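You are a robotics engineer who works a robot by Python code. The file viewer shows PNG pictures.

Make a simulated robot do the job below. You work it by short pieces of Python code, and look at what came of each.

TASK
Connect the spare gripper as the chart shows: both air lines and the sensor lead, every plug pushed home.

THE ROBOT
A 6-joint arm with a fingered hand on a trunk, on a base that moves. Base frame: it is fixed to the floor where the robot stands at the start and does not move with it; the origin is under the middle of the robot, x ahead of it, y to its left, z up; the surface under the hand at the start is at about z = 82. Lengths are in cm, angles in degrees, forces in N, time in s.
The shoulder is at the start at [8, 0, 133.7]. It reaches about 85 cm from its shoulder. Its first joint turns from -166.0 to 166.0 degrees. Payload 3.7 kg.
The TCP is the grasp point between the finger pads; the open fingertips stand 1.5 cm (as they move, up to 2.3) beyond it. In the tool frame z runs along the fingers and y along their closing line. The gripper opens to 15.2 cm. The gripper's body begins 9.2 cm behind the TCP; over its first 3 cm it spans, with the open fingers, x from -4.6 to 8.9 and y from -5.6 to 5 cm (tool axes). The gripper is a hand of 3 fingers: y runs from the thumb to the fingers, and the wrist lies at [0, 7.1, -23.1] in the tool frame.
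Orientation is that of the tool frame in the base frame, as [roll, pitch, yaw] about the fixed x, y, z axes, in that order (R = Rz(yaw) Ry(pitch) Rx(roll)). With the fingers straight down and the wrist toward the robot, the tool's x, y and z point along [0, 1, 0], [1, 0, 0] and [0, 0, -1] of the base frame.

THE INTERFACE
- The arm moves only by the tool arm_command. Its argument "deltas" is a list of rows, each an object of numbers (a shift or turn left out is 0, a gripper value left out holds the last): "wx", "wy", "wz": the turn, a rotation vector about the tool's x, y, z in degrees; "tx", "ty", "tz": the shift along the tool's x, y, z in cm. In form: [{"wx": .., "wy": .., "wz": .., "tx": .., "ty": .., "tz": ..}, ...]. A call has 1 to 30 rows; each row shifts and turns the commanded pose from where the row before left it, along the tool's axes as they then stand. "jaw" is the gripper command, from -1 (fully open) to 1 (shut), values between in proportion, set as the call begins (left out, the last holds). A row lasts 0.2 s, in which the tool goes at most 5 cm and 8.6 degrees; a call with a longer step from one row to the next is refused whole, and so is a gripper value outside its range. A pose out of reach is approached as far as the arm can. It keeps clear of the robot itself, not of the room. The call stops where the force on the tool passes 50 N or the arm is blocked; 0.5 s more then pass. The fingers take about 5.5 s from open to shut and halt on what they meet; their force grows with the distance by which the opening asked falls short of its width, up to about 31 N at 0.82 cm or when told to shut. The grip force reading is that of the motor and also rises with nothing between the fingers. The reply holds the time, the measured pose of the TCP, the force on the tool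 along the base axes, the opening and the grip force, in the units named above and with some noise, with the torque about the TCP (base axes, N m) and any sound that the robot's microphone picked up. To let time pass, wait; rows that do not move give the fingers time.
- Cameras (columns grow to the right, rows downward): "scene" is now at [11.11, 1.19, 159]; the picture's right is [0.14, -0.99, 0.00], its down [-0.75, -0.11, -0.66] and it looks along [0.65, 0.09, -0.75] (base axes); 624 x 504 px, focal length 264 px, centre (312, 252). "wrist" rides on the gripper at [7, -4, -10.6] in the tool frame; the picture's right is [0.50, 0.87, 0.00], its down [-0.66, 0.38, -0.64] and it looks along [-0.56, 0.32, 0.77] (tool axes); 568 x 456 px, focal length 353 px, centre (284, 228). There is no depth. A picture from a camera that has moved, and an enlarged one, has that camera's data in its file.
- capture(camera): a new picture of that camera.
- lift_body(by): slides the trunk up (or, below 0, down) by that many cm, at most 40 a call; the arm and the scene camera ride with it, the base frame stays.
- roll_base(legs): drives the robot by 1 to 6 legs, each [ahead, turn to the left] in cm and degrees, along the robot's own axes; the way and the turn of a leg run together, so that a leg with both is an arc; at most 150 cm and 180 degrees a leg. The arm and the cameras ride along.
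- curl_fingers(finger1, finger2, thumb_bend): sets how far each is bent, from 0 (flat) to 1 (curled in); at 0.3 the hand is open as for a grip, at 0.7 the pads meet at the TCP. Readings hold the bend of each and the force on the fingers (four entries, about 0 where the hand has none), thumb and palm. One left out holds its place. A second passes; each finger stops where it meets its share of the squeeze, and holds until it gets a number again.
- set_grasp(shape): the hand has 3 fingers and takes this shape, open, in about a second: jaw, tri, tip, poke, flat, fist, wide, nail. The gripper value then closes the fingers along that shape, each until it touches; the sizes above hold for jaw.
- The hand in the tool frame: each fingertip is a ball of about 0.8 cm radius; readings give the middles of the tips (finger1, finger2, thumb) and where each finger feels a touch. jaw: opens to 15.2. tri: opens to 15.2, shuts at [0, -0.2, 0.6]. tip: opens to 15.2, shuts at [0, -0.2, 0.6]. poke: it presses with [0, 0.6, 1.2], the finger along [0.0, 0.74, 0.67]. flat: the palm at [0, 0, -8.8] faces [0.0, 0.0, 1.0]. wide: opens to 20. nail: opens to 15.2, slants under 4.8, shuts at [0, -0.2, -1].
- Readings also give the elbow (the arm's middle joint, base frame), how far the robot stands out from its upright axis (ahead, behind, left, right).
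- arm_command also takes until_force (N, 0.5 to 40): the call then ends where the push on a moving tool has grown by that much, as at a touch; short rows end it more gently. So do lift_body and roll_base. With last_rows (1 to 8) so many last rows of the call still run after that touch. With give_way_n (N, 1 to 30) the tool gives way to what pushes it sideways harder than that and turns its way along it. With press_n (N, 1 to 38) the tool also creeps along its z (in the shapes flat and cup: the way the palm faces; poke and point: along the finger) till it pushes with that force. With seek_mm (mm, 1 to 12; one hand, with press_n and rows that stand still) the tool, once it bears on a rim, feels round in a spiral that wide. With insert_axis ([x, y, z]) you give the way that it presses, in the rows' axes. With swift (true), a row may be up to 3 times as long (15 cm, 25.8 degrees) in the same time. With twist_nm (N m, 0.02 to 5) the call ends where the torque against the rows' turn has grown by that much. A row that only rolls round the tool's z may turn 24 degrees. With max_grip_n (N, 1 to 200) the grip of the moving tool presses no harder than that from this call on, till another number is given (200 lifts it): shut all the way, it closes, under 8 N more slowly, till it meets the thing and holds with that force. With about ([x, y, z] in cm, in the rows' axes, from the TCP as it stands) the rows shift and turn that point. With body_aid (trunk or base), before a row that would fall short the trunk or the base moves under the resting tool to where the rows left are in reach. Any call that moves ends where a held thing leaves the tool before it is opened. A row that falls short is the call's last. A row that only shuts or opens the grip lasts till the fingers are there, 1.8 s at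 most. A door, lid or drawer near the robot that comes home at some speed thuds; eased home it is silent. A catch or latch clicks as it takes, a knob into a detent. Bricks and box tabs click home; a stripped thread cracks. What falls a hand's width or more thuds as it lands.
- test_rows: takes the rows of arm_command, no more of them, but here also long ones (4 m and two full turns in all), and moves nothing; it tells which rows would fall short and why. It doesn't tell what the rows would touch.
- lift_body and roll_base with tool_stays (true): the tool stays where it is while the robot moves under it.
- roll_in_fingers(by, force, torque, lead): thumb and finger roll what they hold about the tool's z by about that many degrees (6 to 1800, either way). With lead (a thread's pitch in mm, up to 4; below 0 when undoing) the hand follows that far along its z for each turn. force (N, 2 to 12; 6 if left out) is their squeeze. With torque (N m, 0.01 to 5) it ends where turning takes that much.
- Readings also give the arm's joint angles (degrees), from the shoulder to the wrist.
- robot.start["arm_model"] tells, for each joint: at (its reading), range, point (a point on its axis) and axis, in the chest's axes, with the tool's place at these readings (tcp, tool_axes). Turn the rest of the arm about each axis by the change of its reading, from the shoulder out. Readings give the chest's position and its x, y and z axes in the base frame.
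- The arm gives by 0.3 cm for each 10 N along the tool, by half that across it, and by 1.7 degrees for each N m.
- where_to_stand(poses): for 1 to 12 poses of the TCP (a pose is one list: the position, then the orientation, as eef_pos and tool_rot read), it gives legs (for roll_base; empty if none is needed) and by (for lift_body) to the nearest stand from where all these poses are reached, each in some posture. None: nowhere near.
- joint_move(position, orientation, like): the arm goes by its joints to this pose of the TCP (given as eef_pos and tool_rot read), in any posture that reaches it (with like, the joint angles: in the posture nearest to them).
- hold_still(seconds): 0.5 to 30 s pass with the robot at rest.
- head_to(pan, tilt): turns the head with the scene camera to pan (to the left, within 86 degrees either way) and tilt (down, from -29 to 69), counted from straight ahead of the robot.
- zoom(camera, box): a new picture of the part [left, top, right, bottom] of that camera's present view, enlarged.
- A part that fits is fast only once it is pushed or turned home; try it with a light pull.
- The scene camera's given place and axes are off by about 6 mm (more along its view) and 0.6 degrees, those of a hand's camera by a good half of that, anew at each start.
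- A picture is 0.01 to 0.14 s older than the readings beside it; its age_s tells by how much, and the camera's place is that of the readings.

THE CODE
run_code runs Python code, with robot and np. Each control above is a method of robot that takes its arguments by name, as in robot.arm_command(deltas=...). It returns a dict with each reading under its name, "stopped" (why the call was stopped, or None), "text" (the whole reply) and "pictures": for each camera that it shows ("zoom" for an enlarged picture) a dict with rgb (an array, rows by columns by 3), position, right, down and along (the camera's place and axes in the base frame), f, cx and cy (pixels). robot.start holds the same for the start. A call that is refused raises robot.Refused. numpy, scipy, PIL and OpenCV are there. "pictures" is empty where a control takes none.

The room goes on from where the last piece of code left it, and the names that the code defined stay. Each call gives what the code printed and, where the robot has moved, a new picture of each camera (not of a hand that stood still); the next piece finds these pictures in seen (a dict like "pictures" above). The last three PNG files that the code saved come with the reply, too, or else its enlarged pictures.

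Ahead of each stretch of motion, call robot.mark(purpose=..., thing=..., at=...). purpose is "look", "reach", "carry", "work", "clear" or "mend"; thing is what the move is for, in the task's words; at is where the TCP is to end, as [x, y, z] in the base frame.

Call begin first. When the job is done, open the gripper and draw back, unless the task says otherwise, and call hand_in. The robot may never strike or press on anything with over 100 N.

Request:
begin()

```text
The code runs in /workdir/runs/start0.
time: 0.0
eef_pos: [44.44, 40.28, 98.77]
tool_rot: [-180.0, 0.0, 90.0]
wrist_force: [0.2, -0.3, -0.9]
moment: [0.03, -0.03, 0.02]
width: 15.18
gripper_force: 0.1
shape: jaw
bend: [0.3, 0.3, 0.3]
finger forces: [0.0, 0.0, 0.0, 0.0, 0.0, 0.1]
fingertips: [[7.35, 4.2, 0.64], [-7.23, 4.27, 0.61], [-0.07, -8.41, 0.63]]
joint angles: [-42.7, 77.7, 0.0, 2.3, 27.5, -109.4, 45.1]
elbow: [33.08, 22.97, 129.56]
trunk travel left (down, up): [-69.7, 14.3]
robot x, y, heading: [-0.44, -0.16, -0.1]
stands out: [57.7, 26.8, 49.8, 30.4]
chest position: [-0.08, 0.03, 133.66]
chest axes: [[1.0, 0.0, 0.0], [0.0, 1.0, -0.0001], [0.0, 0.0001, 1.0]]
head pan, tilt: [8.2, 48.8]
at 0 s; pictures: scene, wrist
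```

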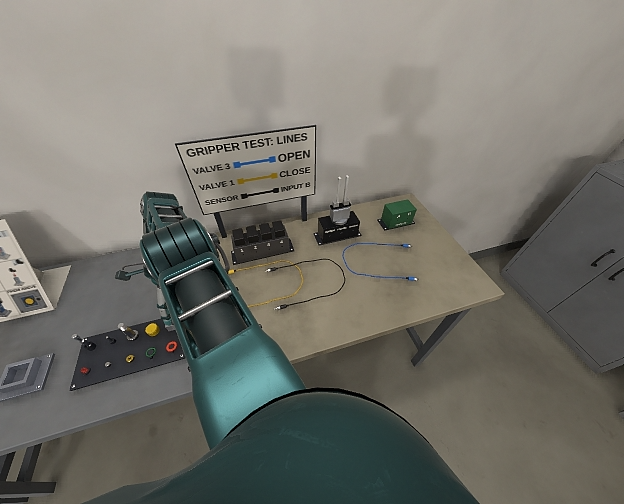

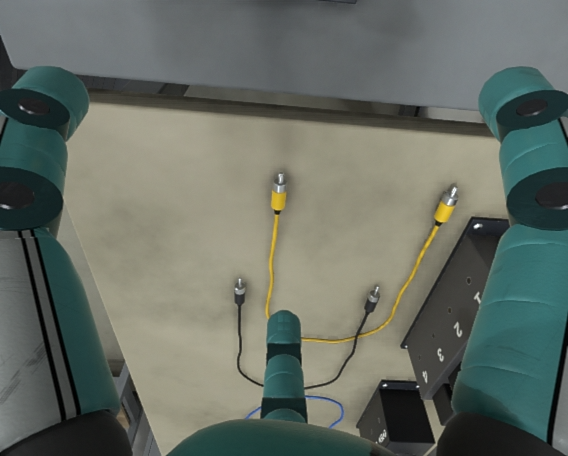

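```python
from PIL import Image
import json
def sv(p,name):
    Image.fromarray(np.asarray(p['rgb']).astype(np.uint8)).save(name)
def Z(cam,box,name=None):
    r=robot.zoom(camera=cam,box=box)
    p=r['pictures']['zoom']
    if name: sv(p,name)
    return p
print(robot.start.keys())
print(robot.start['arm_model'])
for k,p in robot.start['pictures'].items():
    print(k,{a:b for a,b in p.items() if a!='rgb'})
z1=Z('scene',[165,110,335,250],'z1.png')
z2=Z('scene',[215,200,320,285],'z2.png')
z3=Z('scene',[305,165,425,262],'z3.png')
print({a:b for a,b in z1.items() if a!='rgb'}, z1['rgb'].shape)
```

```text
dict_keys(['stopped', 'text', 'time', 'eef_pos', 'tool_rot', 'wrist_force', 'moment', 'width', 'gripper_force', 'shape', 'bend', 'finger forces', 'fingertips', 'joint angles', 'elbow', 'trunk travel left (down, up)', 'robot x, y, heading', 'stands out', 'chest position', 'chest axes', 'head pan, tilt', 'pictures', 'arm_model'])
{'at': [-42.73, 77.68, 0.0, 2.29, 27.54, -109.36, 45.1], 'range': [[-164.0, 164.0], [-66.0, 124.0], [0.0, 0.0], [2.0, 147.0], [-164.0, 164.0], [-115.0, 55.0], [-172.0, 172.0]], 'point': [[8.0, -0.02, 9.83], [8.0, -0.02, 0.01], [15.34, 6.77, -2.18], [33.04, 23.11, -3.84], [38.65, 28.3, -8.75], [51.52, 40.19, -11.85], [47.02, 40.19, -17.21]], 'axis': [[0.0, 0.0001, -1.0], [0.6786, -0.7345, -0.0001], [0.0, 0.0, 0.0], [0.6786, -0.7345, -0.0001], [0.7233, 0.6682, -0.1739], [0.5426, -0.7058, -0.4554], [-0.6428, 0.0002, -0.7661]], 'slides': [False, False, False, False, False, False, False], 'tcp': [44.45, 40.19, -34.91], 'tool_axes': [[0.0001, 1.0, 0.0001], [1.0, -0.0001, 0.0], [0.0, 0.0001, -1.0]]}
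scene {'position': array([ 11.11,   1.19, 159.  ]), 'right': array([ 1.428e-01, -9.898e-01,  1.000e-04]), 'down': array([-0.7451, -0.1076, -0.6582]), 'along': array([ 0.6515,  0.0939, -0.7528]), 'f': 264.4, 'cx': 312.0, 'cy': 252.0, 'age_s': 0.087}
wrist {'position': array([ 40.51,  47.18, 109.37]), 'right': array([ 8.661e-01,  4.998e-01, -3.000e-04]), 'down': array([ 0.3826, -0.6625,  0.6441]), 'along': array([ 0.3217, -0.5579, -0.765 ]), 'f': 352.8, 'cx': 284.0, 'cy': 228.0, 'age_s': 0.092}
{'position': array([ 11.11,   1.19, 159.  ]), 'right': array([ 1.428e-01, -9.898e-01,  1.000e-04]), 'down': array([-0.7451, -0.1076, -0.6582]), 'along': array([ 0.6515,  0.0939, -0.7528]), 'f': 951.8, 'cx': 535.2, 'cy': 511.2, 'age_s': 0.087} (504, 624, 3)
at 0 s; pictures: z1.png, z2.png, z3.png
```

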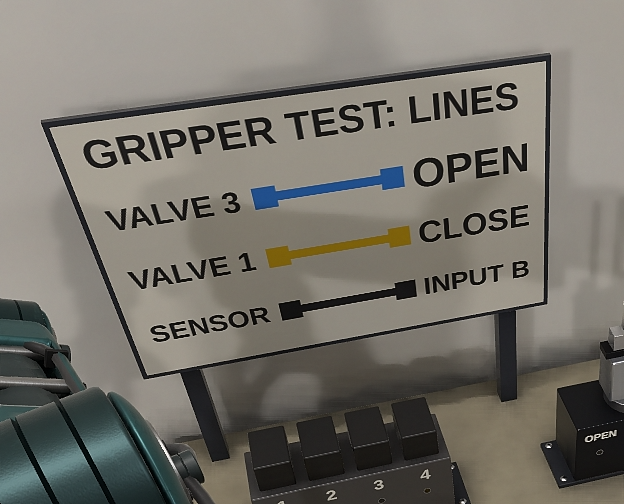

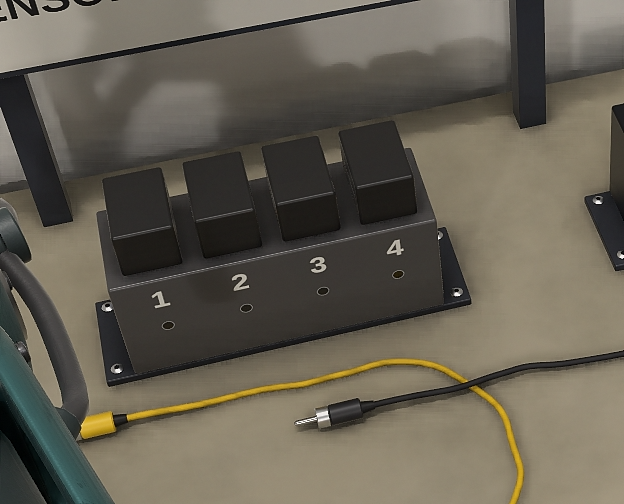

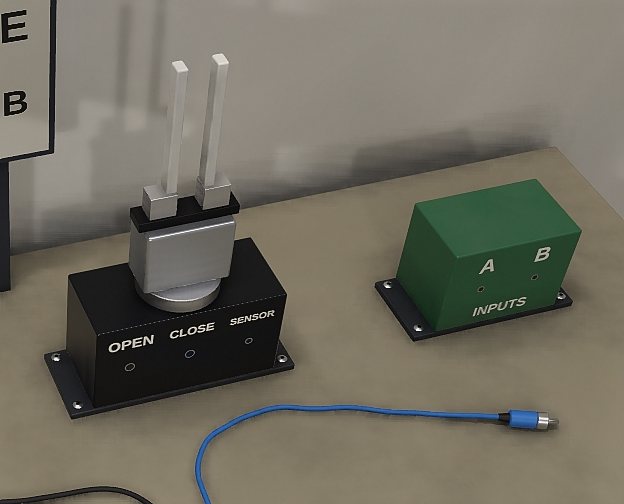

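```python
z4=Z('scene',[215,225,435,330],'z1.png')
z5=Z('wrist',[225,150,335,240],'z2.png')
z6=Z('wrist',[390,165,500,255],'z3.png')
```

```text
at 0 s; pictures: z1.png, z2.png, z3.png
```

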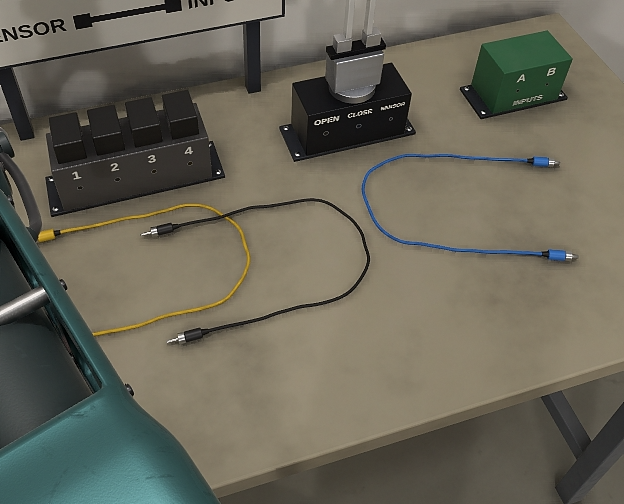

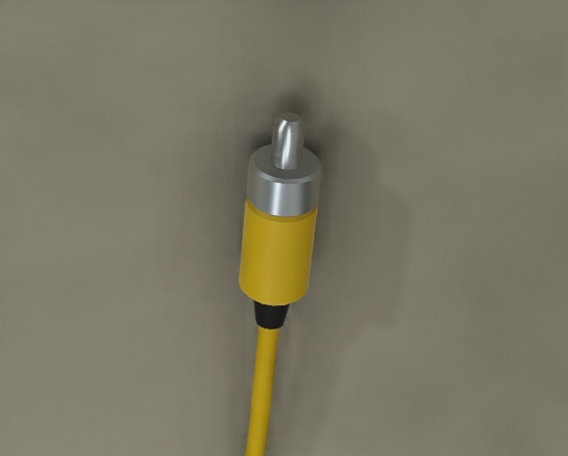

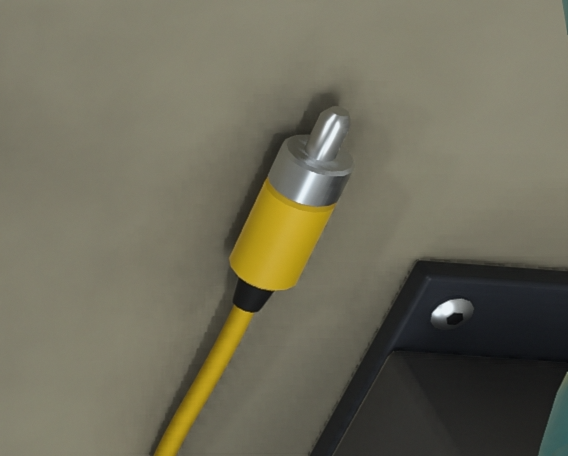

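```python
def ray(p,u,v):
    d=p['along']+p['right']*(u-p['cx'])/p['f']+p['down']*(v-p['cy'])/p['f']
    return np.array(p['position'],float),d/np.linalg.norm(d)
def onz(p,u,v,z):
    o,d=ray(p,u,v); return o+d*(z-o[2])/d[2]
def proj(p,X):
    X=np.array(X,float)-p['position']; z=X@p['along']
    return np.array([p['cx']+p['f']*(X@p['right'])/z,p['cy']+p['f']*(X@p['down'])/z]).T
def tri(*obs):
    A=np.zeros((3,3));b=np.zeros(3);rs=[]
    for p,u,v in obs:
        o,d=ray(p,u,v);M=np.eye(3)-np.outer(d,d);A+=M;b+=M@o;rs.append((o,M))
    X=np.linalg.solve(A,b)
    return X,[round(float(np.linalg.norm(M@(X-o))),3) for o,M in rs]
np.set_printoptions(precision=2,suppress=True)
print('screw FL',tri((z2,117,369),(z6,452,314)))
print('plate corner',tri((z2,107,381),(z6,418,261)))
print('yellow cable exit',tri((z2,128,418),(z6,243,309)))
for n,(u,v) in dict(tip=(290,114),back=(272,296),relief=(268,326)).items(): print(n,onz(z5,u,v,82.7))
for n,(u,v) in dict(tip=(338,109),back=(259,278),relief=(244,308)).items(): print(n,onz(z6,u,v,82.7))
for n,(u,v) in dict(b1t=(141,235),b1b=(180,227),b2t=(167,343),b2b=(208,331),u1t=(560,164),u1b=(527,160),u2t=(577,258),u2b=(542,254)).items(): print(n,onz(z4,u,v,82.7))
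for n,(u,v) in dict(vFL=(134,372),vFR=(442,306)).items(): print(n,onz(z2,u,v,82.5))
for n,(u,v) in dict(gFL=(94,405),gFR=(277,365),iFL=(433,331),iFR=(555,304)).items(): print(n,onz(z3,u,v,82.5))
for n,(u,v) in dict(e1=(218,490),e2=(620,362),c=(553,14)).items(): print(n,onz(z4,u,v,82))
z7=Z('wrist',[200,255,400,415],'z1.png')
z8=Z('wrist',[340,200,540,456],'z2.png')
z9=Z('scene',[335,225,439,309],'z3.png')
```

```text
screw FL (array([67.16, 37.82, 83.81]), [0.057, 0.057])
plate corner (array([66.26, 38.23, 83.38]), [0.232, 0.232])
yellow cable exit (array([63.68, 35.94, 83.78]), [0.024, 0.024])
tip [48.35 33.09 82.7 ]
back [50.   29.52 82.7 ]
relief [50.28 28.87 82.7 ]
tip [62.65 39.67 82.7 ]
back [64.31 36.19 82.7 ]
relief [64.61 35.5  82.7 ]
b1t [65.48 26.23 82.7 ]
b1b [67.44 21.62 82.7 ]
b2t [51.01 19.34 82.7 ]
b2b [53.19 15.04 82.7 ]
u1t [ 85.59 -27.71  82.7 ]
u1b [ 85.71 -23.27  82.7 ]
u2t [ 69.74 -28.14  82.7 ]
u2b [ 69.74 -23.91  82.7 ]
vFL [68.12 37.36 82.5 ]
vFR [76.27 19.36 82.5 ]
gFL [82.65  7.08 82.5 ]
gFR [88.96 -6.61 82.5 ]
iFL [ 94.61 -18.88  82.5 ]
iFR [ 99.26 -28.88  82.5 ]
e1 [36.07 10.56 82.  ]
e2 [ 56.33 -31.5   82.  ]
c [121.29 -30.4   82.  ]
at 0 s; pictures: z1.png, z2.png, z3.png
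```

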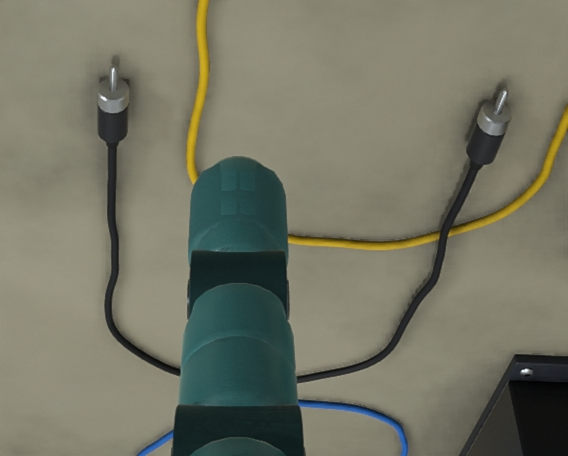

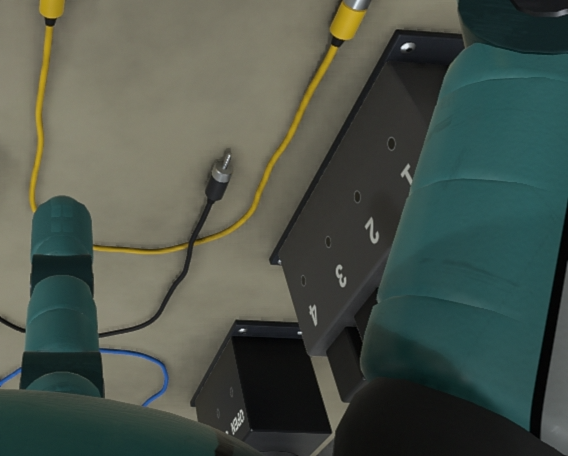

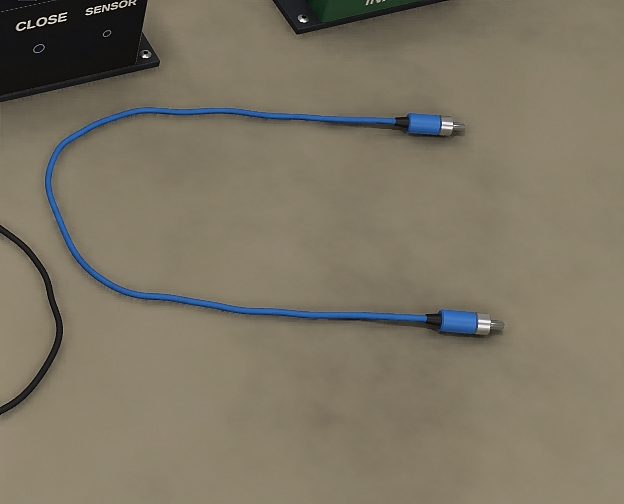

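```python
for n,a,b in [('v1',(168,325),(391.5,144)),('v2',(246,308),(357,197)),('v3',(322.5,291),(328,242)),('v4',(398,274),(303.5,280.5)),('scrFR',(457,292),(279,262))]:
    print(n,tri((z2,*a),(z8,*b)))
for n,a,b in [('open',(130,367),(231.5,392)),('close',(190,354),(218,413)),('gscrFL',(77,406),(243,330))]:
    print(n,tri((z3,*a),(z8,*b)))
print('b1 tip',tri((z2,295,424),(z7,504,91)))
print('b1 exit',tri((z2,374,405),(z7,471,174)))
print('b2 exit',tri((z4,208,331),(z7,112,157)))
print('b2 tip',tri((z4,167,343),(z7,114,66)))
za=Z('scene',[230,235,290,265],'z1.png')
zb=Z('wrist',[420,280,490,370],'z2.png')
zc=Z('scene',[315,215,365,245],'z3.png')
```

```text
v1 (array([68.14, 34.15, 87.34]), [0.127, 0.127])
v2 (array([70.18, 29.92, 87.25]), [0.146, 0.146])
v3 (array([72.23, 25.68, 87.17]), [0.167, 0.167])
v4 (array([74.33, 21.41, 87.08]), [0.188, 0.188])
scrFR (array([76.37, 18.29, 83.51]), [0.282, 0.282])
open (array([82.36,  4.47, 86.92]), [0.259, 0.259])
close (array([84.34,  0.2 , 86.91]), [0.266, 0.266])
gscrFL (array([81.44,  8.22, 83.21]), [0.2, 0.2])
b1 tip (array([64.88, 26.  , 83.41]), [0.072, 0.072])
b1 exit (array([66.67, 21.52, 83.84]), [0.045, 0.045])
b2 exit (array([52.9 , 14.88, 83.63]), [0.194, 0.194])
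b2 tip (array([50.94, 19.27, 82.99]), [0.068, 0.068])
at 0 s; pictures: z1.png, z2.png, z3.png
```

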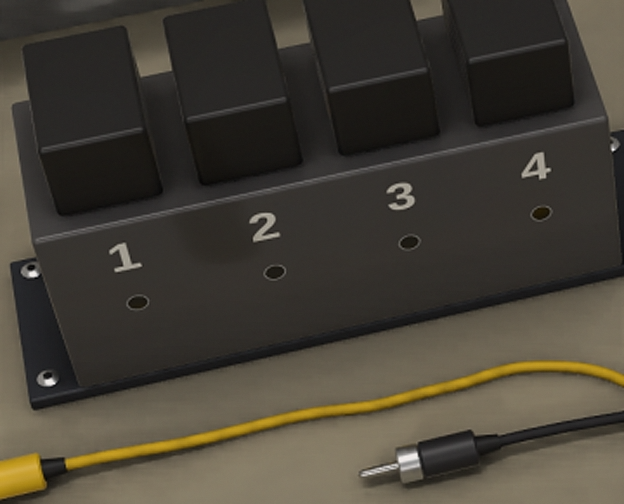

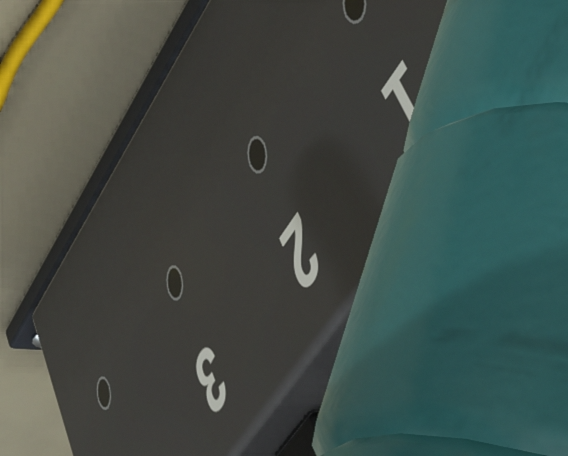

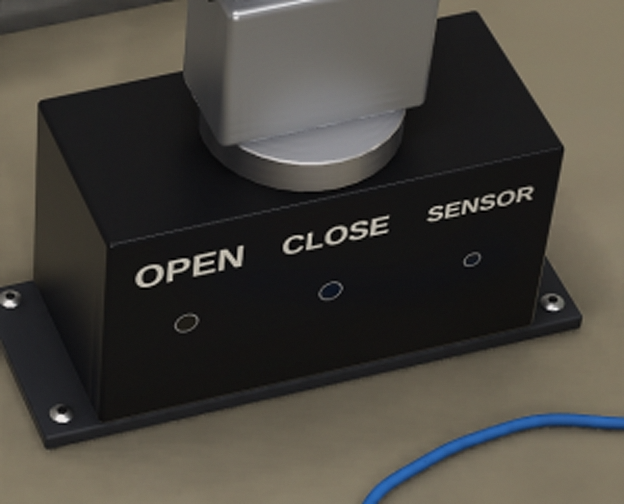

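```python
_=Z('scene',[100,180,260,340],'z1.png')
_=Z('wrist',[205,295,365,456],'z2.png')
_=Z('scene',[370,190,430,238],'z3.png');zd=_
print([m for m in dir(robot) if not m.startswith('_')])
```

```text
['Refused', 'start']
at 0 s; pictures: z1.png, z2.png, z3.png
```

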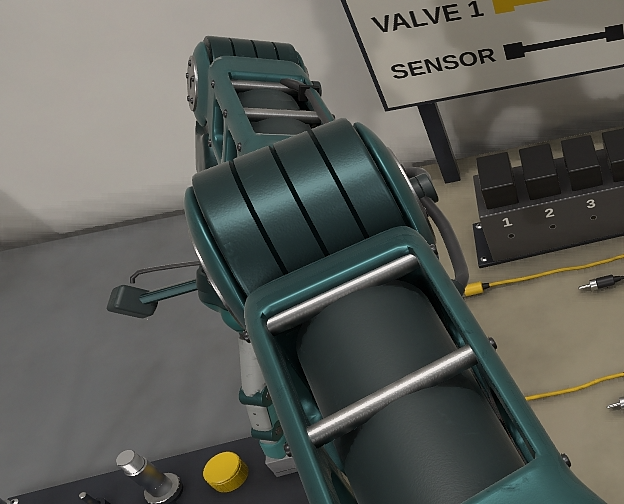

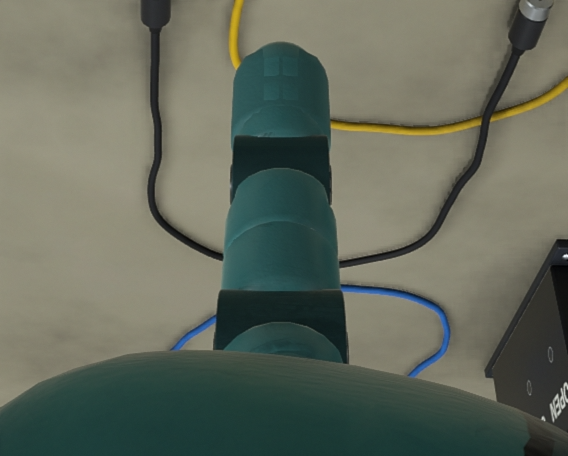

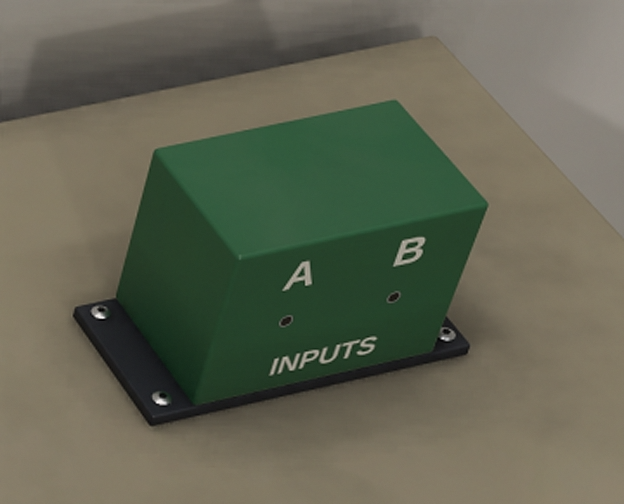

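```python
robot.mark(purpose="reach",thing="yellow air line plug",at=[63.3,37.5,84])
r=robot.curl_fingers(finger1=1.0,finger2=0.55,thumb_bend=0.55)
print(r['text'])
```

```text
time: 1.3
eef_pos: [44.44, 40.28, 98.77]
tool_rot: [-180.0, 0.0, 90.0]
wrist_force: [1.0, -0.2, -0.4]
mean force: [-0.08, 0.06, -0.06]
moment: [-0.05, -0.03, -0.02]
width: 2.93
gripper_force: 0.1
shape: fingers
bend: [0.7, 0.54, 0.55]
finger forces: [0.0, 0.0, 0.0, 0.0, 0.0, 0.1]
fingertips: [[0.88, 0.56, 0.19], [-3.28, 1.94, 0.77], [-0.06, -3.88, 0.73]]
joint angles: [-42.7, 77.7, 0.0, 2.3, 27.5, -109.4, 45.1]
elbow: [33.08, 22.97, 129.56]
trunk travel left (down, up): [-69.7, 14.3]
robot x, y, heading: [-0.44, -0.16, -0.1]
stands out: [57.8, 26.8, 49.8, 30.4]
chest position: [-0.07, 0.03, 133.66]
chest axes: [[1.0, 0.0, 0.0], [0.0, 1.0, -0.0002], [0.0, 0.0002, 1.0]]
head pan, tilt: [8.2, 48.8]
at 1 s; pictures: scene, wrist
```

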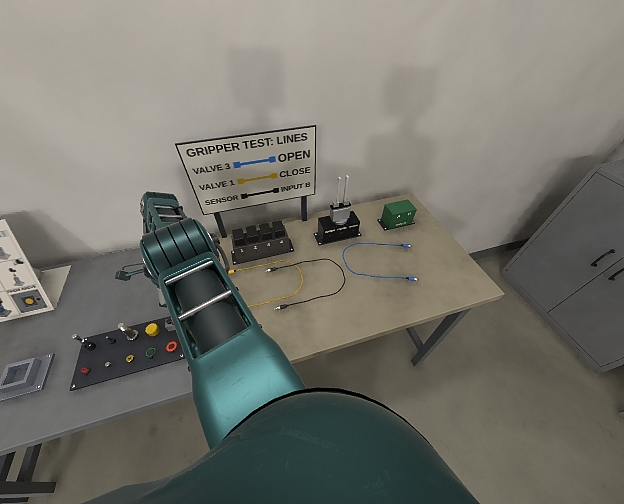

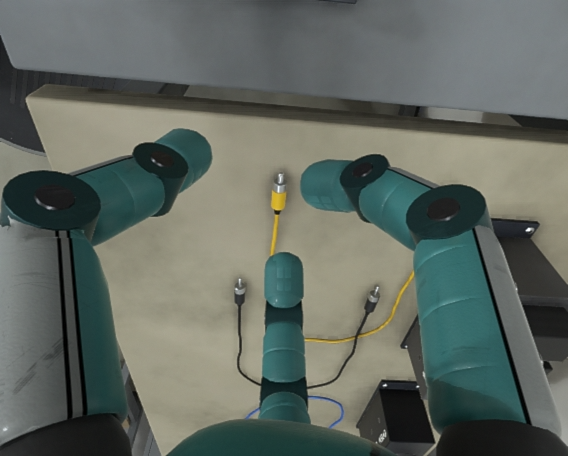

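```python
r=robot.hold_still(seconds=0.5)
print(r['text'])
r=robot.capture(camera='wrist'); print(r['text']); sv(r['pictures']['wrist'],'z1.png')
```

```text
time: 1.8
eef_pos: [44.44, 40.28, 98.77]
tool_rot: [-180.0, 0.0, 90.0]
wrist_force: [0.6, 0.3, 0.3]
mean force: [-0.01, -0.09, -0.03]
moment: [-0.03, -0.01, -0.01]
width: 2.49
gripper_force: 0.1
shape: fingers
bend: [0.85, 0.55, 0.55]
finger forces: [0.0, 0.1, 0.0, 0.1, 0.0, 0.1]
fingertips: [[-1.41, -0.79, -1.81], [-3.16, 1.83, 0.59], [-0.01, -3.76, 0.64]]
joint angles: [-42.7, 77.7, 0.0, 2.3, 27.5, -109.4, 45.1]
elbow: [33.08, 22.97, 129.56]
trunk travel left (down, up): [-69.7, 14.3]
robot x, y, heading: [-0.44, -0.16, -0.1]
stands out: [57.8, 26.8, 49.8, 30.4]
chest position: [-0.07, 0.03, 133.66]
chest axes: [[1.0, 0.0, 0.0], [0.0, 1.0, -0.0002], [0.0, 0.0002, 1.0]]
head pan, tilt: [8.2, 48.8]
taken
at 2 s; pictures: scene, wrist, z1.png
```

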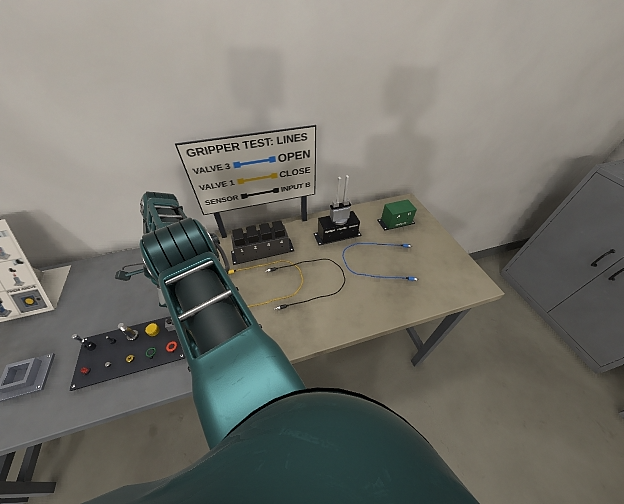

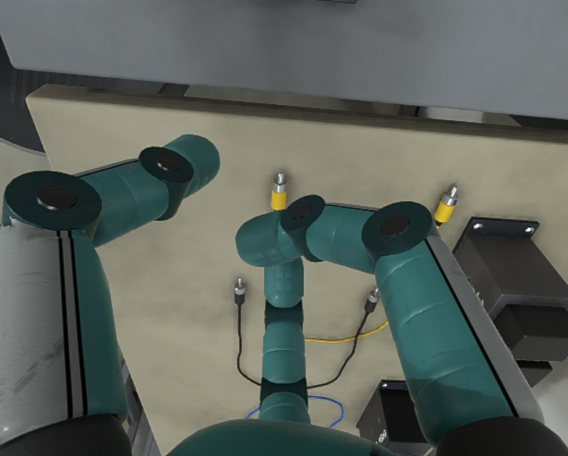

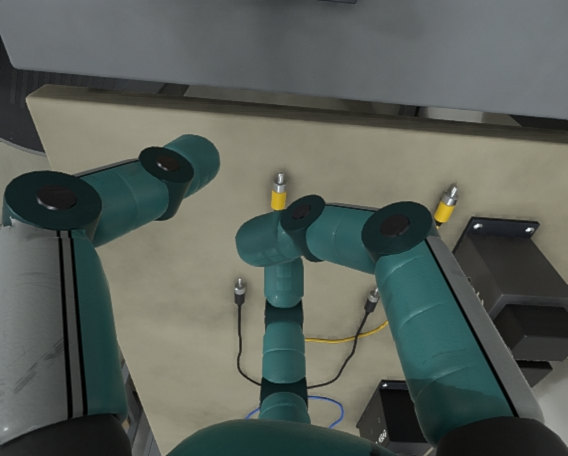

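```python
from scipy.spatial.transform import Rotation as Rot
def Rm(rpy): return Rot.from_euler('xyz',rpy,degrees=True).as_matrix()
def rpy(R): return [float(a) for a in Rot.from_matrix(R).as_euler('xyz',degrees=True)]
w0=robot.start['pictures']['wrist'];R0=Rm(robot.start['tool_rot']);P0=np.array(robot.start['eef_pos'])
wt=dict(position=np.array([7,-4,-10.6]),right=R0.T@w0['right'],down=R0.T@w0['down'],along=R0.T@w0['along'],f=w0['f'],cx=284,cy=228)
print(R0.T@(w0['position']-P0),wt)
def onplane(p,u,v,n,c):
    o,d=ray(p,u,v); n=np.array(n,float); return o+d*(c-o@n)/(d@n)
e1=np.array([.866,.5,0]);n1=np.array([.5,-.866,0])
for nm,pts in {'0.3':[(556,195),(535,106)],'0.7':[(443,208),(365,169)],'0.85':[(395,223),(303,212)]}.items():
    print(nm,[(round(onplane(wt,*q,n1,h)@e1,2),round(onplane(wt,*q,n1,h)[2],2)) for q,h in zip(pts,(1.05,0.9))])
print('0.55',[onplane(wt,*q,[1,0,0],h) for q,h in zip([(57,199),(167,162)],(1.05,0.9))])
print('cap radius', np.linalg.norm(onplane(wt,5,203,[1,0,0],1.0)-onplane(wt,102,203,[1,0,0],1.0))/2, np.linalg.norm(onplane(wt,139,156,[1,0,0],.85)-onplane(wt,194,174,[1,0,0],.85))/2)
print(proj(wt,[[-1.41, -0.79, -1.81], [-3.16, 1.83, 0.59], [-0.01, -3.76, 0.64]]))
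```

```text
[  6.9   -3.93 -10.6 ] {'position': array([  7. ,  -4. , -10.6]), 'right': array([0.5 , 0.87, 0.  ]), 'down': array([-0.66,  0.38, -0.64]), 'along': array([-0.56,  0.32,  0.77]), 'f': 352.8, 'cx': 284, 'cy': 228}
0.3 [(np.float64(6.62), np.float64(-5.06)), (np.float64(7.84), np.float64(-1.84))]
0.7 [(np.float64(4.77), np.float64(-4.24)), (np.float64(3.42), np.float64(-1.18))]
0.85 [(np.float64(3.69), np.float64(-4.11)), (np.float64(1.24), np.float64(-1.91))]
0.55 [array([ 1.05, -5.93, -4.7 ]), array([ 0.9 , -4.38, -1.59])]
cap radius 0.8472538922622905 0.7883192467293655
[[243.74 260.25]
 [283.45 266.43]
 [191.72 157.82]]
at 2 s; pictures: none, as the robot has not moved
```

```python
from scipy.optimize import least_squares
AM=robot.start['arm_model']
qa=np.array(AM['at']);AP=np.array(AM['point']);AX=np.array(AM['axis']);RG=np.array(AM['range'])
T0p=np.array(AM['tcp']);T0R=np.array(AM['tool_axes']).T
JI=[0,1,3,4,5,6]
def fk(q):
    R=np.eye(3);t=np.zeros(3);pts=[]
    for i in JI:
        pts.append(R@AP[i]+t)
        Ri=Rot.from_rotvec(AX[i]/np.linalg.norm(AX[i])*np.radians(q[i]-qa[i])).as_matrix()
        t=t+R@(AP[i]-Ri@AP[i]);R=R@Ri
    return R@T0p+t,R@T0R,np.array(pts)
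def Rz(a): return Rot.from_euler('z',a,degrees=True).as_matrix()
def ik(P,R,chest,hd,q0):
    Pc=Rz(hd).T@(P-chest);Rc=Rz(hd).T@R
    def f(x):
        q=np.zeros(7);q[JI]=x;p,r,_=fk(q)
        return np.r_[p-Pc,20*Rot.from_matrix(r@Rc.T).as_rotvec()]
    x0=np.clip(np.array(q0,float)[JI],RG[JI,0]+1,RG[JI,1]-1)
    s=least_squares(f,x0,bounds=(RG[JI,0],RG[JI,1]))
    q=np.zeros(7);q[JI]=s.x
    return q,np.linalg.norm(s.fun)
AZ=25.7
def uv(a): return np.array([np.cos(np.radians(a)),np.sin(np.radians(a)),0])
nn=uv(AZ);tt=uv(AZ-90);UP=np.array([0,0,1.])
def W(d,s,z): return nn*d+tt*s+UP*z
def DS(X): X=np.array(X);return np.array([X@nn,X@tt,X[2]])
e1=np.array([np.cos(np.pi/6),.5,0]);n1=np.array([.5,-np.cos(np.pi/6),0]);ez=np.array([0,0,1.])
def Rg(az,th):
    c,s=np.cos(np.radians(th)),np.sin(np.radians(th))
    Ft=np.c_[c*e1+s*ez,n1,s*e1-c*ez]   # fwd,left,up in tool
    Fw=np.c_[uv(az),uv(az+90),UP]
    return Fw@Ft.T
PC=-0.84*e1+0.6*ez
def pose(X,az,th=38):
    R=Rg(az,th);return np.array(X)-R@PC,R
print(np.linalg.det(Rg(0,38)))
T={'y1':(W(69,-6,83.3),AZ+90),'v1':(W(74.3,-1.2,87),AZ),'y2':(W(57.5,-6,83.3),AZ+90),'close':(W(74.3,36.4,87),AZ),
'b1':(W(69.7,8,83.3),AZ+90),'sens':(W(74.3,41,87),AZ),'b2':(W(54,8,83.3),AZ+90),'B':(W(74.3,64,87),AZ),
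'u1':(W(66,59,83.3),-90),'open':(W(74.3,31.7,87),AZ),'u2':(W(51.6,52.6,83.3),-90),'v3':(W(74.3,8.2,87),AZ)}
PS={k:pose(*v) for k,v in T.items()}
def pl(P,R): return [float(a) for a in P]+rpy(R)
print(robot.where_to_stand(poses=[pl(*v) for v in PS.values()])['text'])
for ks in (['y1','v1','y2','close'],['b1','sens','b2','B'],['u1','open','u2','v3']):
    print(ks,robot.where_to_stand(poses=[pl(*PS[k]) for k in ks])['text'])
s0=robot.start['pictures']['scene']
print('leg',DS(onz(s0,415,365,0)),'corner',DS(onz(s0,504,293,82.5)),'left corner',DS(onz(w0,27,97,82.5)),DS(onz(w0,500,138,82.5)))
for n,p,u,v in [('A',zd,286,321),('B',zd,393,297),('sens',zc,472,259),('close',zc,331,291),('open',zc,186,323),('v1',za,138,302),('vtopL',za,36,240),('vbotL',za,80,386),('gtop',zc,108,245),('itop',zd,240,258)]:
    print(n,DS(onplane(p,u,v,nn,76.2)))
print('chart leg',DS(onz(z2,60,226,82.5)),DS(onz(z2,532,127,82.5)))
dch=DS(onz(z2,60,226,82.5))[0]
print('chart',[DS(onplane(z1,u,v,nn,dch-0.5)) for u,v in [(145,379),(547,304),(41,121)]])
bl=[(208,331),(270,314),(320,303),(352,290),(369,260),(360,225),(338,206),(312,199),(260,206),(225,215),(180,227)]
bp=np.array([onz(z4,u,v,82.8) for u,v in bl]);print('black len',np.linalg.norm(np.diff(bp,axis=0),axis=1).sum())
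ul=[(397,121),(300,117),(220,110),(145,110),(95,125),(60,148),(48,182),(62,230),(90,270),(135,295),(180,298),(250,311),(428,319)]
bp=np.array([onz(z9,u,v,82.8) for u,v in ul]);print('blue len',np.linalg.norm(np.diff(bp,axis=0),axis=1).sum())
yl=[(62,232),(110,223),(155,213),(190,205),(215,209),(238,225),(248,255),(240,285),(218,304),(160,318),(95,333)]
bp=np.array([onz(z4,u,v,82.8) for u,v in yl]+[onz(z5,268,326,83.1)]);print('yellow len',np.linalg.norm(np.diff(bp,axis=0),axis=1).sum())
```

```text
1.0
legs: None
by: None
['y1', 'v1', 'y2', 'close'] legs: [[0.0, -18.4], [47.43, 0.0], [0.0, 18.4]]
by: 0.0
['b1', 'sens', 'b2', 'B'] legs: [[0.0, -18.4], [47.43, 0.0], [0.0, 18.4]]
by: 10.0
['u1', 'open', 'u2', 'v3'] legs: [[0.0, -11.3], [38.24, 0.0], [0.0, 11.3]]
by: 0.0
leg [41.86 76.45  0.  ] corner [37.21 80.31 82.5 ] left corner [ 38.23 -13.88  82.5 ] [ 75.57 -13.33  82.5 ]
A [76.2  60.61 87.04]
B [76.2  65.33 87.02]
sens [76.2  41.07 87.19]
close [76.2  36.36 87.19]
open [76.2  31.6  87.24]
v1 [76.2  -1.19 87.54]
vtopL [76.2  -3.74 91.58]
vbotL [76.2  -3.9  83.97]
gtop [76.2  28.94 91.3 ]
itop [76.2  57.59 91.02]
chart leg [91.94 -7.34 82.5 ] [91.84 26.06 82.5 ]
chart [array([ 91.44, -11.63,  96.09]), array([91.44, 30.6 , 95.8 ]), array([ 91.44, -11.61, 122.75])]
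black len 53.68419748341627
blue len 53.83901120763791
yellow len 53.1186936987593
at 2 s; pictures: scene, wrist
```

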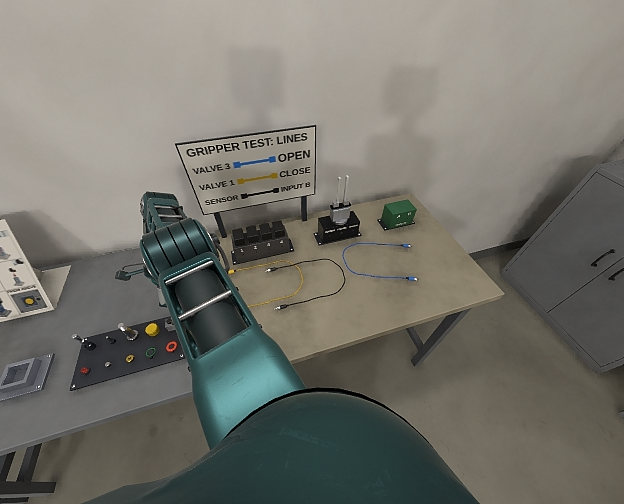

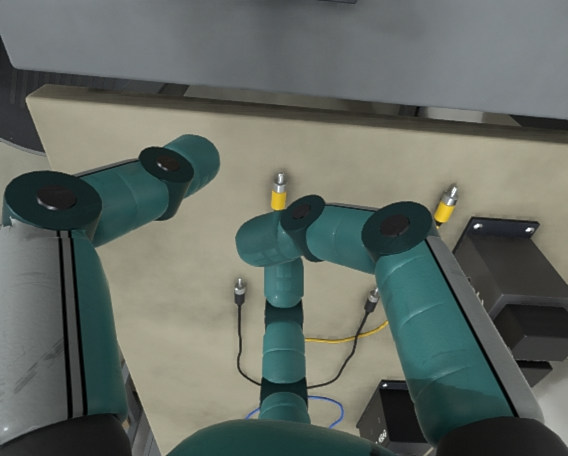

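```python
def iks(P,R,chest,hd):
    out=[]
    v=Rz(hd).T@(P-chest);a=-np.degrees(np.arctan2(v[1],v[0]-8))
    for j4,j5,j6 in [(0,-60,0),(0,-60,120),(0,-60,-120),(120,30,0),(-120,30,0),(0,30,120),(0,30,-120)]:
        q,e=ik(P,R,chest,hd,[a,50,0,60,j4,j5,j6])
        if e<0.05 and not any(np.abs(q-o).max()<2 for o in out): out.append(q)
    return out
for (d,s,z) in [(16,30,125),(10,15,118)]:
    print(d,s,z)
    for k,v in PS.items():
        print(' ',k,np.round(DS(v[0]+v[1]@np.array([0,7.1,-23.1]))),[np.round(q[JI]) for q in iks(*v,W(d,s,z),AZ)])
_=Z('wrist',[0,60,150,180],'z1.png');_=Z('wrist',[70,320,230,456],'z2.png');_=Z('scene',[0,280,280,504],'z3.png')
```

```text
16 30 125
  y1 [ 75.   5. 105.] [array([ -26.,   59.,   25.,   28., -109.,  -12.])]
  v1 [ 63.   5. 108.] [array([-33.,  34.,  85.,  21., -88.,  86.])]
  y2 [ 64.   5. 105.] []
  close [ 63.  43. 108.] []
  b1 [ 76.  19. 105.] []
  sens [ 63.  47. 108.] []
  b2 [ 60.  19. 105.] []
  B [ 63.  70. 108.] [array([  46.,   54.,   45.,   36., -111.,   12.])]
  u1 [ 65.  46. 105.] [array([ 22.,  28.,  87., -15., -82., 140.])]
  open [ 63.  38. 108.] [array([  11.,   24.,  104.,   40., -114.,   58.])]
  u2 [ 51.  40. 105.] [array([ 20.,   4., 124., -16., -94., 138.])]
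  v3 [ 63.  14. 108.] [array([-22.,  27.,  98.,  26., -97.,  80.])]
10 15 118
  y1 [ 75.   5. 105.] []
  v1 [ 63.   5. 108.] [array([ -13.,   39.,   92.,   31., -106.,   76.])]
  y2 [ 64.   5. 105.] []
  close [ 63.  43. 108.] []
  b1 [ 76.  19. 105.] []
  sens [ 63.  47. 108.] []
  b2 [ 60.  19. 105.] []
  B [ 63.  70. 108.] []
  u1 [ 65.  46. 105.] [array([ 33.,  57.,  46.,  -9., -67., 131.])]
  open [ 63.  38. 108.] []
  u2 [ 51.  40. 105.] [array([ 37.,  29., 103.,  -6., -96., 124.])]
  v3 [ 63.  14. 108.] [array([  -1.,   38.,   95.,   37., -112.,   70.])]
at 2 s; pictures: z1.png, z2.png, z3.png
```

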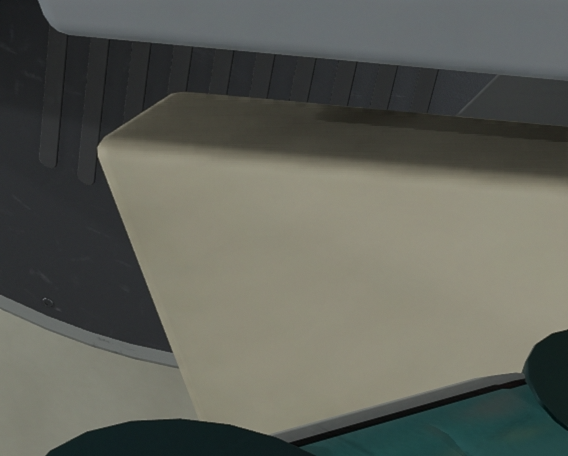

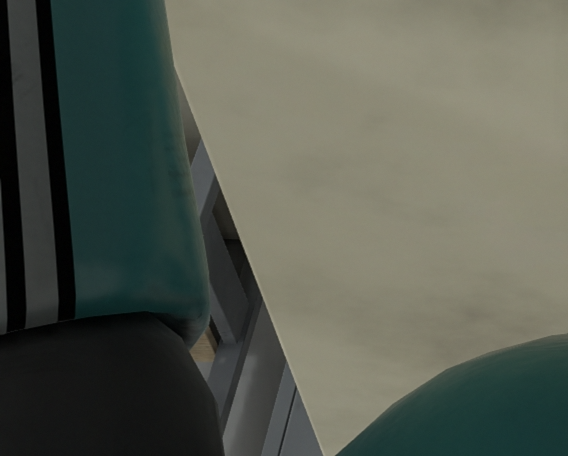

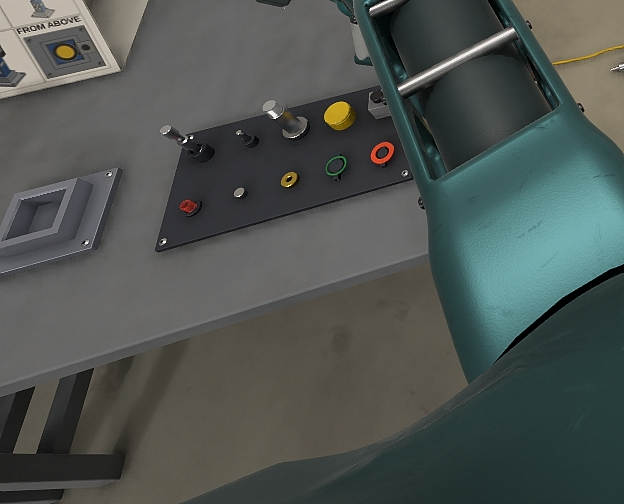

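```python
def ik1(P,R,chest,hd):
    v=Rz(hd).T@(P+R@np.array([0,7.1,-23.1])-chest);a=-np.degrees(np.arctan2(v[1],v[0]-8))
    q,e=ik(P,R,chest,hd,[a,30,0,60,0,-80,60])
    return q,e
for (d,s) in [(16,28),(20,28),(20,34),(24,30)]:
  for z in (133.7,139,144,148):
    o=[]
    for k,v in PS.items():
        q,e=ik1(*v,W(d,s,z),AZ)
        o.append(f"{k}:{q[3]:.0f}/{q[5]:.0f}" if e<.05 else f"{k}:--")
    print(d,s,z,' '.join(o))
```

```text
16 28 133.7 y1:-- v1:76/-75 y2:-- close:87/-104 b1:30/-110 sens:82/-106 b2:-- B:-- u1:70/-63 open:91/-102 u2:109/-75 v3:88/-84
16 28 139 y1:-- v1:65/-64 y2:53/-106 close:77/-95 b1:-- sens:71/-97 b2:-- B:-- u1:55/-51 open:81/-93 u2:98/-64 v3:78/-74
16 28 144 y1:-- v1:49/-53 y2:26/-89 close:64/-86 b1:-- sens:58/-87 b2:68/-112 B:-- u1:32/-35 open:69/-84 u2:86/-53 v3:65/-64
16 28 148 y1:-- v1:26/-39 y2:-- close:51/-78 b1:-- sens:41/-78 b2:53/-101 B:-- u1:-- open:56/-76 u2:75/-44 v3:52/-55
20 28 133.7 y1:32/-104 v1:86/-78 y2:-- close:97/-108 b1:-- sens:92/-110 b2:-- B:24/-97 u1:81/-67 open:100/-105 u2:115/-74 v3:97/-86
20 28 139 y1:-- v1:76/-68 y2:66/-109 close:87/-99 b1:36/-107 sens:82/-102 b2:-- B:-- u1:69/-56 open:91/-96 u2:104/-63 v3:88/-76
20 28 144 y1:-- v1:63/-57 y2:49/-98 close:76/-91 b1:-- sens:70/-93 b2:78/-114 B:-- u1:53/-43 open:80/-88 u2:93/-52 v3:76/-66
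20 28 148 y1:-- v1:49/-47 y2:20/-81 close:64/-83 b1:-- sens:58/-85 b2:65/-105 B:-- u1:30/-29 open:69/-80 u2:82/-44 v3:65/-58
20 34 133.7 y1:-- v1:75/-72 y2:67/-112 close:101/-104 b1:-- sens:98/-107 b2:-- B:57/-109 u1:87/-71 open:103/-100 u2:119/-77 v3:91/-81
20 34 139 y1:-- v1:64/-61 y2:52/-101 close:92/-95 b1:14/-93 sens:88/-99 b2:-- B:41/-97 u1:76/-60 open:93/-91 u2:108/-67 v3:81/-71
20 34 144 y1:-- v1:49/-49 y2:24/-84 close:80/-87 b1:-- sens:77/-90 b2:73/-109 B:-- u1:61/-49 open:82/-83 u2:96/-56 v3:69/-61
20 34 148 y1:-- v1:24/-33 y2:-- close:70/-79 b1:-- sens:66/-82 b2:59/-99 B:-- u1:45/-38 open:72/-75 u2:85/-48 v3:56/-51
24 30 133.7 y1:50/-110 v1:92/-78 y2:-- close:107/-110 b1:-- sens:102/-113 b2:-- B:55/-112 u1:92/-71 open:110/-106 u2:122/-74 v3:104/-86
24 30 139 y1:23/-93 v1:82/-68 y2:73/-108 close:97/-101 b1:56/-114 sens:93/-105 b2:-- B:38/-100 u1:81/-60 open:100/-97 u2:111/-62 v3:94/-75
24 30 144 y1:-- v1:70/-57 y2:58/-98 close:87/-93 b1:32/-98 sens:82/-96 b2:85/-113 B:-- u1:68/-48 open:90/-88 u2:99/-52 v3:84/-66
24 30 148 y1:-- v1:58/-48 y2:40/-87 close:76/-85 b1:-- sens:71/-88 b2:73/-104 B:-- u1:54/-38 open:80/-81 u2:89/-43 v3:73/-57
at 2 s; pictures: none, as the robot has not moved
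```

```python
for d in (75,85,95,105,115,130,150):
    r=robot.where_to_stand(poses=[pl(*pose(W(d,30,100),AZ))])
    L=r['legs']
    if L:
        h=0;p=np.zeros(3)
        for a,t_ in L:
            p+=uv(h+t_/2)*a;h+=t_
        print(d,L,r['by'],p,DS(p))
    else: print(d,r['text'])
```

```text
75 [[0.0, -18.4], [23.72, 0.0], [0.0, 18.4]] 10.0 [22.51 -7.49  0.  ] [17.03 16.51  0.  ]
85 [[0.0, -26.6], [33.54, 0.0], [0.0, 26.6]] 0.0 [ 29.99 -15.02   0.  ] [20.51 26.54  0.  ]
95 [[0.0, -11.3], [38.24, 0.0], [0.0, 11.3]] 0.0 [37.5  -7.49  0.  ] [30.54 23.01  0.  ]
105 [[0.0, -23.2], [57.12, 0.0], [0.0, 38.2]] -10.0 [ 52.5 -22.5   0. ] [37.55 43.04  0.  ]
115 legs: None
by: None
130 legs: None
by: None
150 legs: None
by: None
at 2 s; pictures: scene, wrist
```

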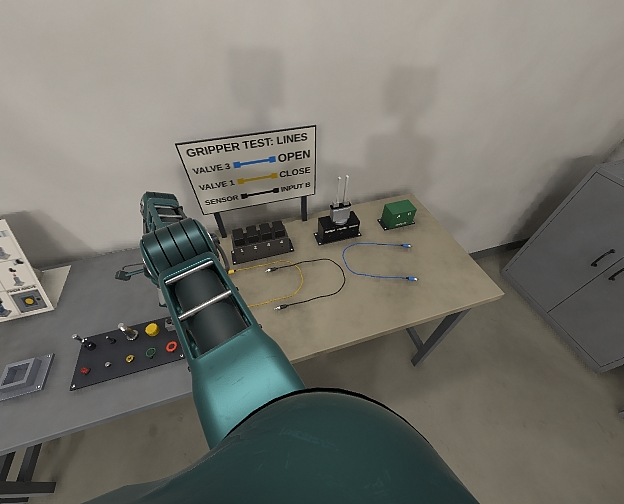

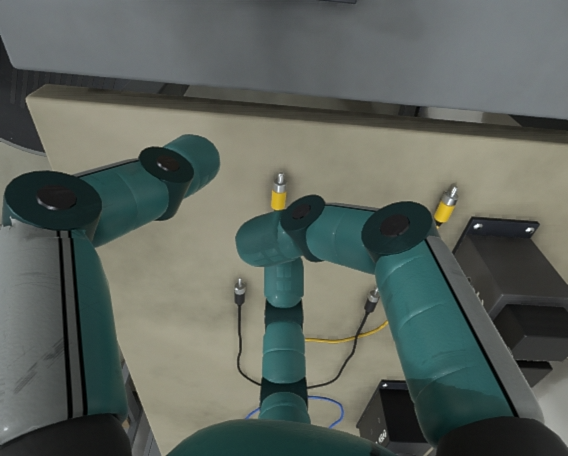

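```python
TH=36
PS={k:pose(*v,TH) for k,v in T.items()}
def zr(v,d,s,hd=AZ):
    ok=[]
    for z in range(126,149,2):
        q,e=ik1(*v,W(d,s,z),hd)
        if e<.05 and q[3]>20 and q[5]>-112: ok.append(z)
    return f"{ok[0]}-{ok[-1]}" if ok else '--'
import time;t0=time.time()
for (d,s) in [(23,36),(26,32),(26,36),(26,40),(29,38)]:
    print(d,s,' '.join(f"{k}:{zr(v,d,s)}" for k,v in PS.items()))
print(time.time()-t0)
```

```text
23 36 y1:128-130 v1:126-148 y2:134-144 close:132-148 b1:138-140 sens:134-148 b2:142-148 B:136-146 u1:126-148 open:130-148 u2:126-148 v3:126-148
26 32 y1:134-138 v1:126-148 y2:138-148 close:134-148 b1:142-146 sens:136-148 b2:144-148 B:138-144 u1:126-148 open:132-148 u2:126-148 v3:126-148
26 36 y1:130-136 v1:126-148 y2:134-146 close:132-148 b1:140-144 sens:134-148 b2:142-148 B:140-148 u1:126-148 open:130-148 u2:126-148 v3:126-148
26 40 y1:126-130 v1:126-148 y2:132-144 close:130-148 b1:138-142 sens:132-148 b2:140-148 B:140-148 u1:126-148 open:128-148 u2:126-144 v3:126-148
29 38 y1:130-136 v1:126-148 y2:134-146 close:132-148 b1:140-146 sens:134-148 b2:142-148 B:142-148 u1:126-148 open:130-148 u2:126-148 v3:126-148
6.79669713973999
at 2 s; pictures: none, as the robot has not moved
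```

```python
robot.mark(purpose="reach",thing="sensor lead plug",at=[float(a) for a in W(70.4,-5.3,108)])
def brief(r,keys=('stopped','time','wrist_force','mean force','moment','bend','finger forces','fingertips','joint angles','chest position')):
    print('DS',DS(r['eef_pos']),r['tool_rot'],{k:r[k] for k in keys if k in r})
    known=set(robot.start.keys())|{'mean force'}
    ex={k:v for k,v in r.items() if k not in known}
    if ex: print('  extra',ex)
r=robot.lift_body(by=9.3);brief(r)
r=robot.roll_base(legs=[[0,-54.2],[15.2,0],[33.8,80]]);print(r['text'])
last=r
```

```text
DS [ 57.54 -17.06 107.98] [-180.0, 0.0, 90.0] {'stopped': None, 'time': 3.5, 'wrist_force': [0.7, -0.3, 0.4], 'moment': [0.03, 0.02, 0.02], 'bend': [1.0, 0.55, 0.56], 'finger forces': [0.1, 0.1, 0.0, 0.1, 0.0, 0.0], 'fingertips': [[-1.81, -1.08, -4.67], [-3.16, 1.83, 0.59], [0.01, -2.81, 0.04]], 'joint angles': [-42.7, 77.5, 0.0, 2.6, 27.6, -109.4, 45.2], 'chest position': [0.11, -0.06, 142.95]}
time: 11.2
eef_pos: [61.32, 35.44, 108.03]
tool_rot: [-180.0, 0.0, 115.5]
wrist_force: [0.1, 0.1, 0.8]
moment: [-0.03, -0.02, -0.01]
width: 3.85
gripper_force: 0.1
shape: fingers
bend: [1.0, 0.55, 0.56]
finger forces: [0.0, 0.0, 0.0, 0.0, 0.0, 0.0]
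fingertips: [[-1.81, -1.08, -4.67], [-3.16, 1.83, 0.59], [0.01, -2.81, 0.04]]
joint angles: [-42.7, 77.6, 0.0, 2.2, 27.5, -109.3, 45.0]
elbow: [58.56, 15.17, 139.02]
trunk travel left (down, up): [-79.1, 4.9]
robot x, y, heading: [38.66, -20.55, 25.6]
stands out: [57.8, 26.8, 49.8, 30.4]
chest position: [38.51, -20.06, 143.0]
chest axes: [[0.9022, 0.4313, -0.0003], [-0.4313, 0.9022, -0.0004], [0.0001, 0.0005, 1.0]]
head pan, tilt: [8.2, 48.8]
cut short: leg 3
at 11 s; pictures: scene, wrist
```

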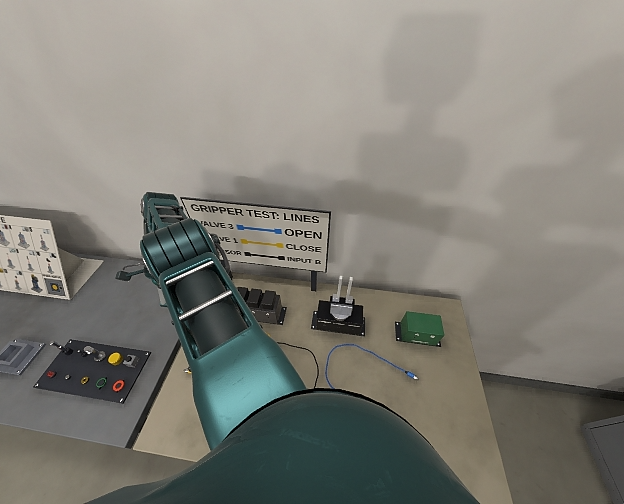

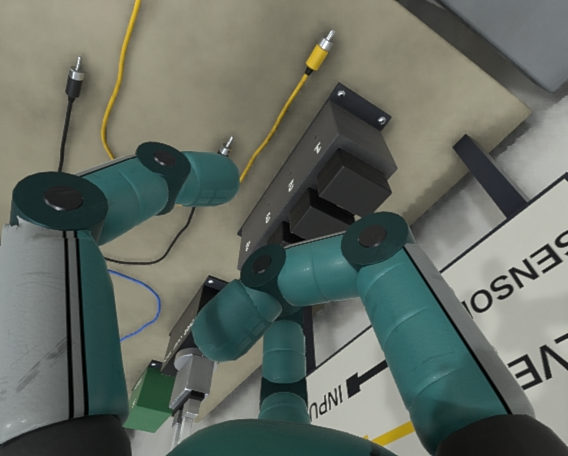

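```python
def ZA(cam,X,mag=6,name=None):
    p=robot.capture(camera=cam)['pictures'][cam]
    u,v=proj(p,X);H,Wd=p['rgb'].shape[:2];w=Wd/mag;h=H/mag
    l=float(np.clip(u-w/2,0,Wd-w));t=float(np.clip(v-h/2,0,H-h))
    return Z(cam,[l,t,l+w,t+h],name)
ya=ZA('wrist',[63,37.8,83.2],6,'z1.png')
sg=ZA('scene',W(76.2,36.4,87),6,'z2.png')
sb=ZA('scene',W(76.2,63,87),6,'z3.png')
print(ya['f'],ya['cx'],ya['cy'])
```

```text
2116.1 84.0 1323.8
at 11 s; pictures: z1.png, z2.png, z3.png
```

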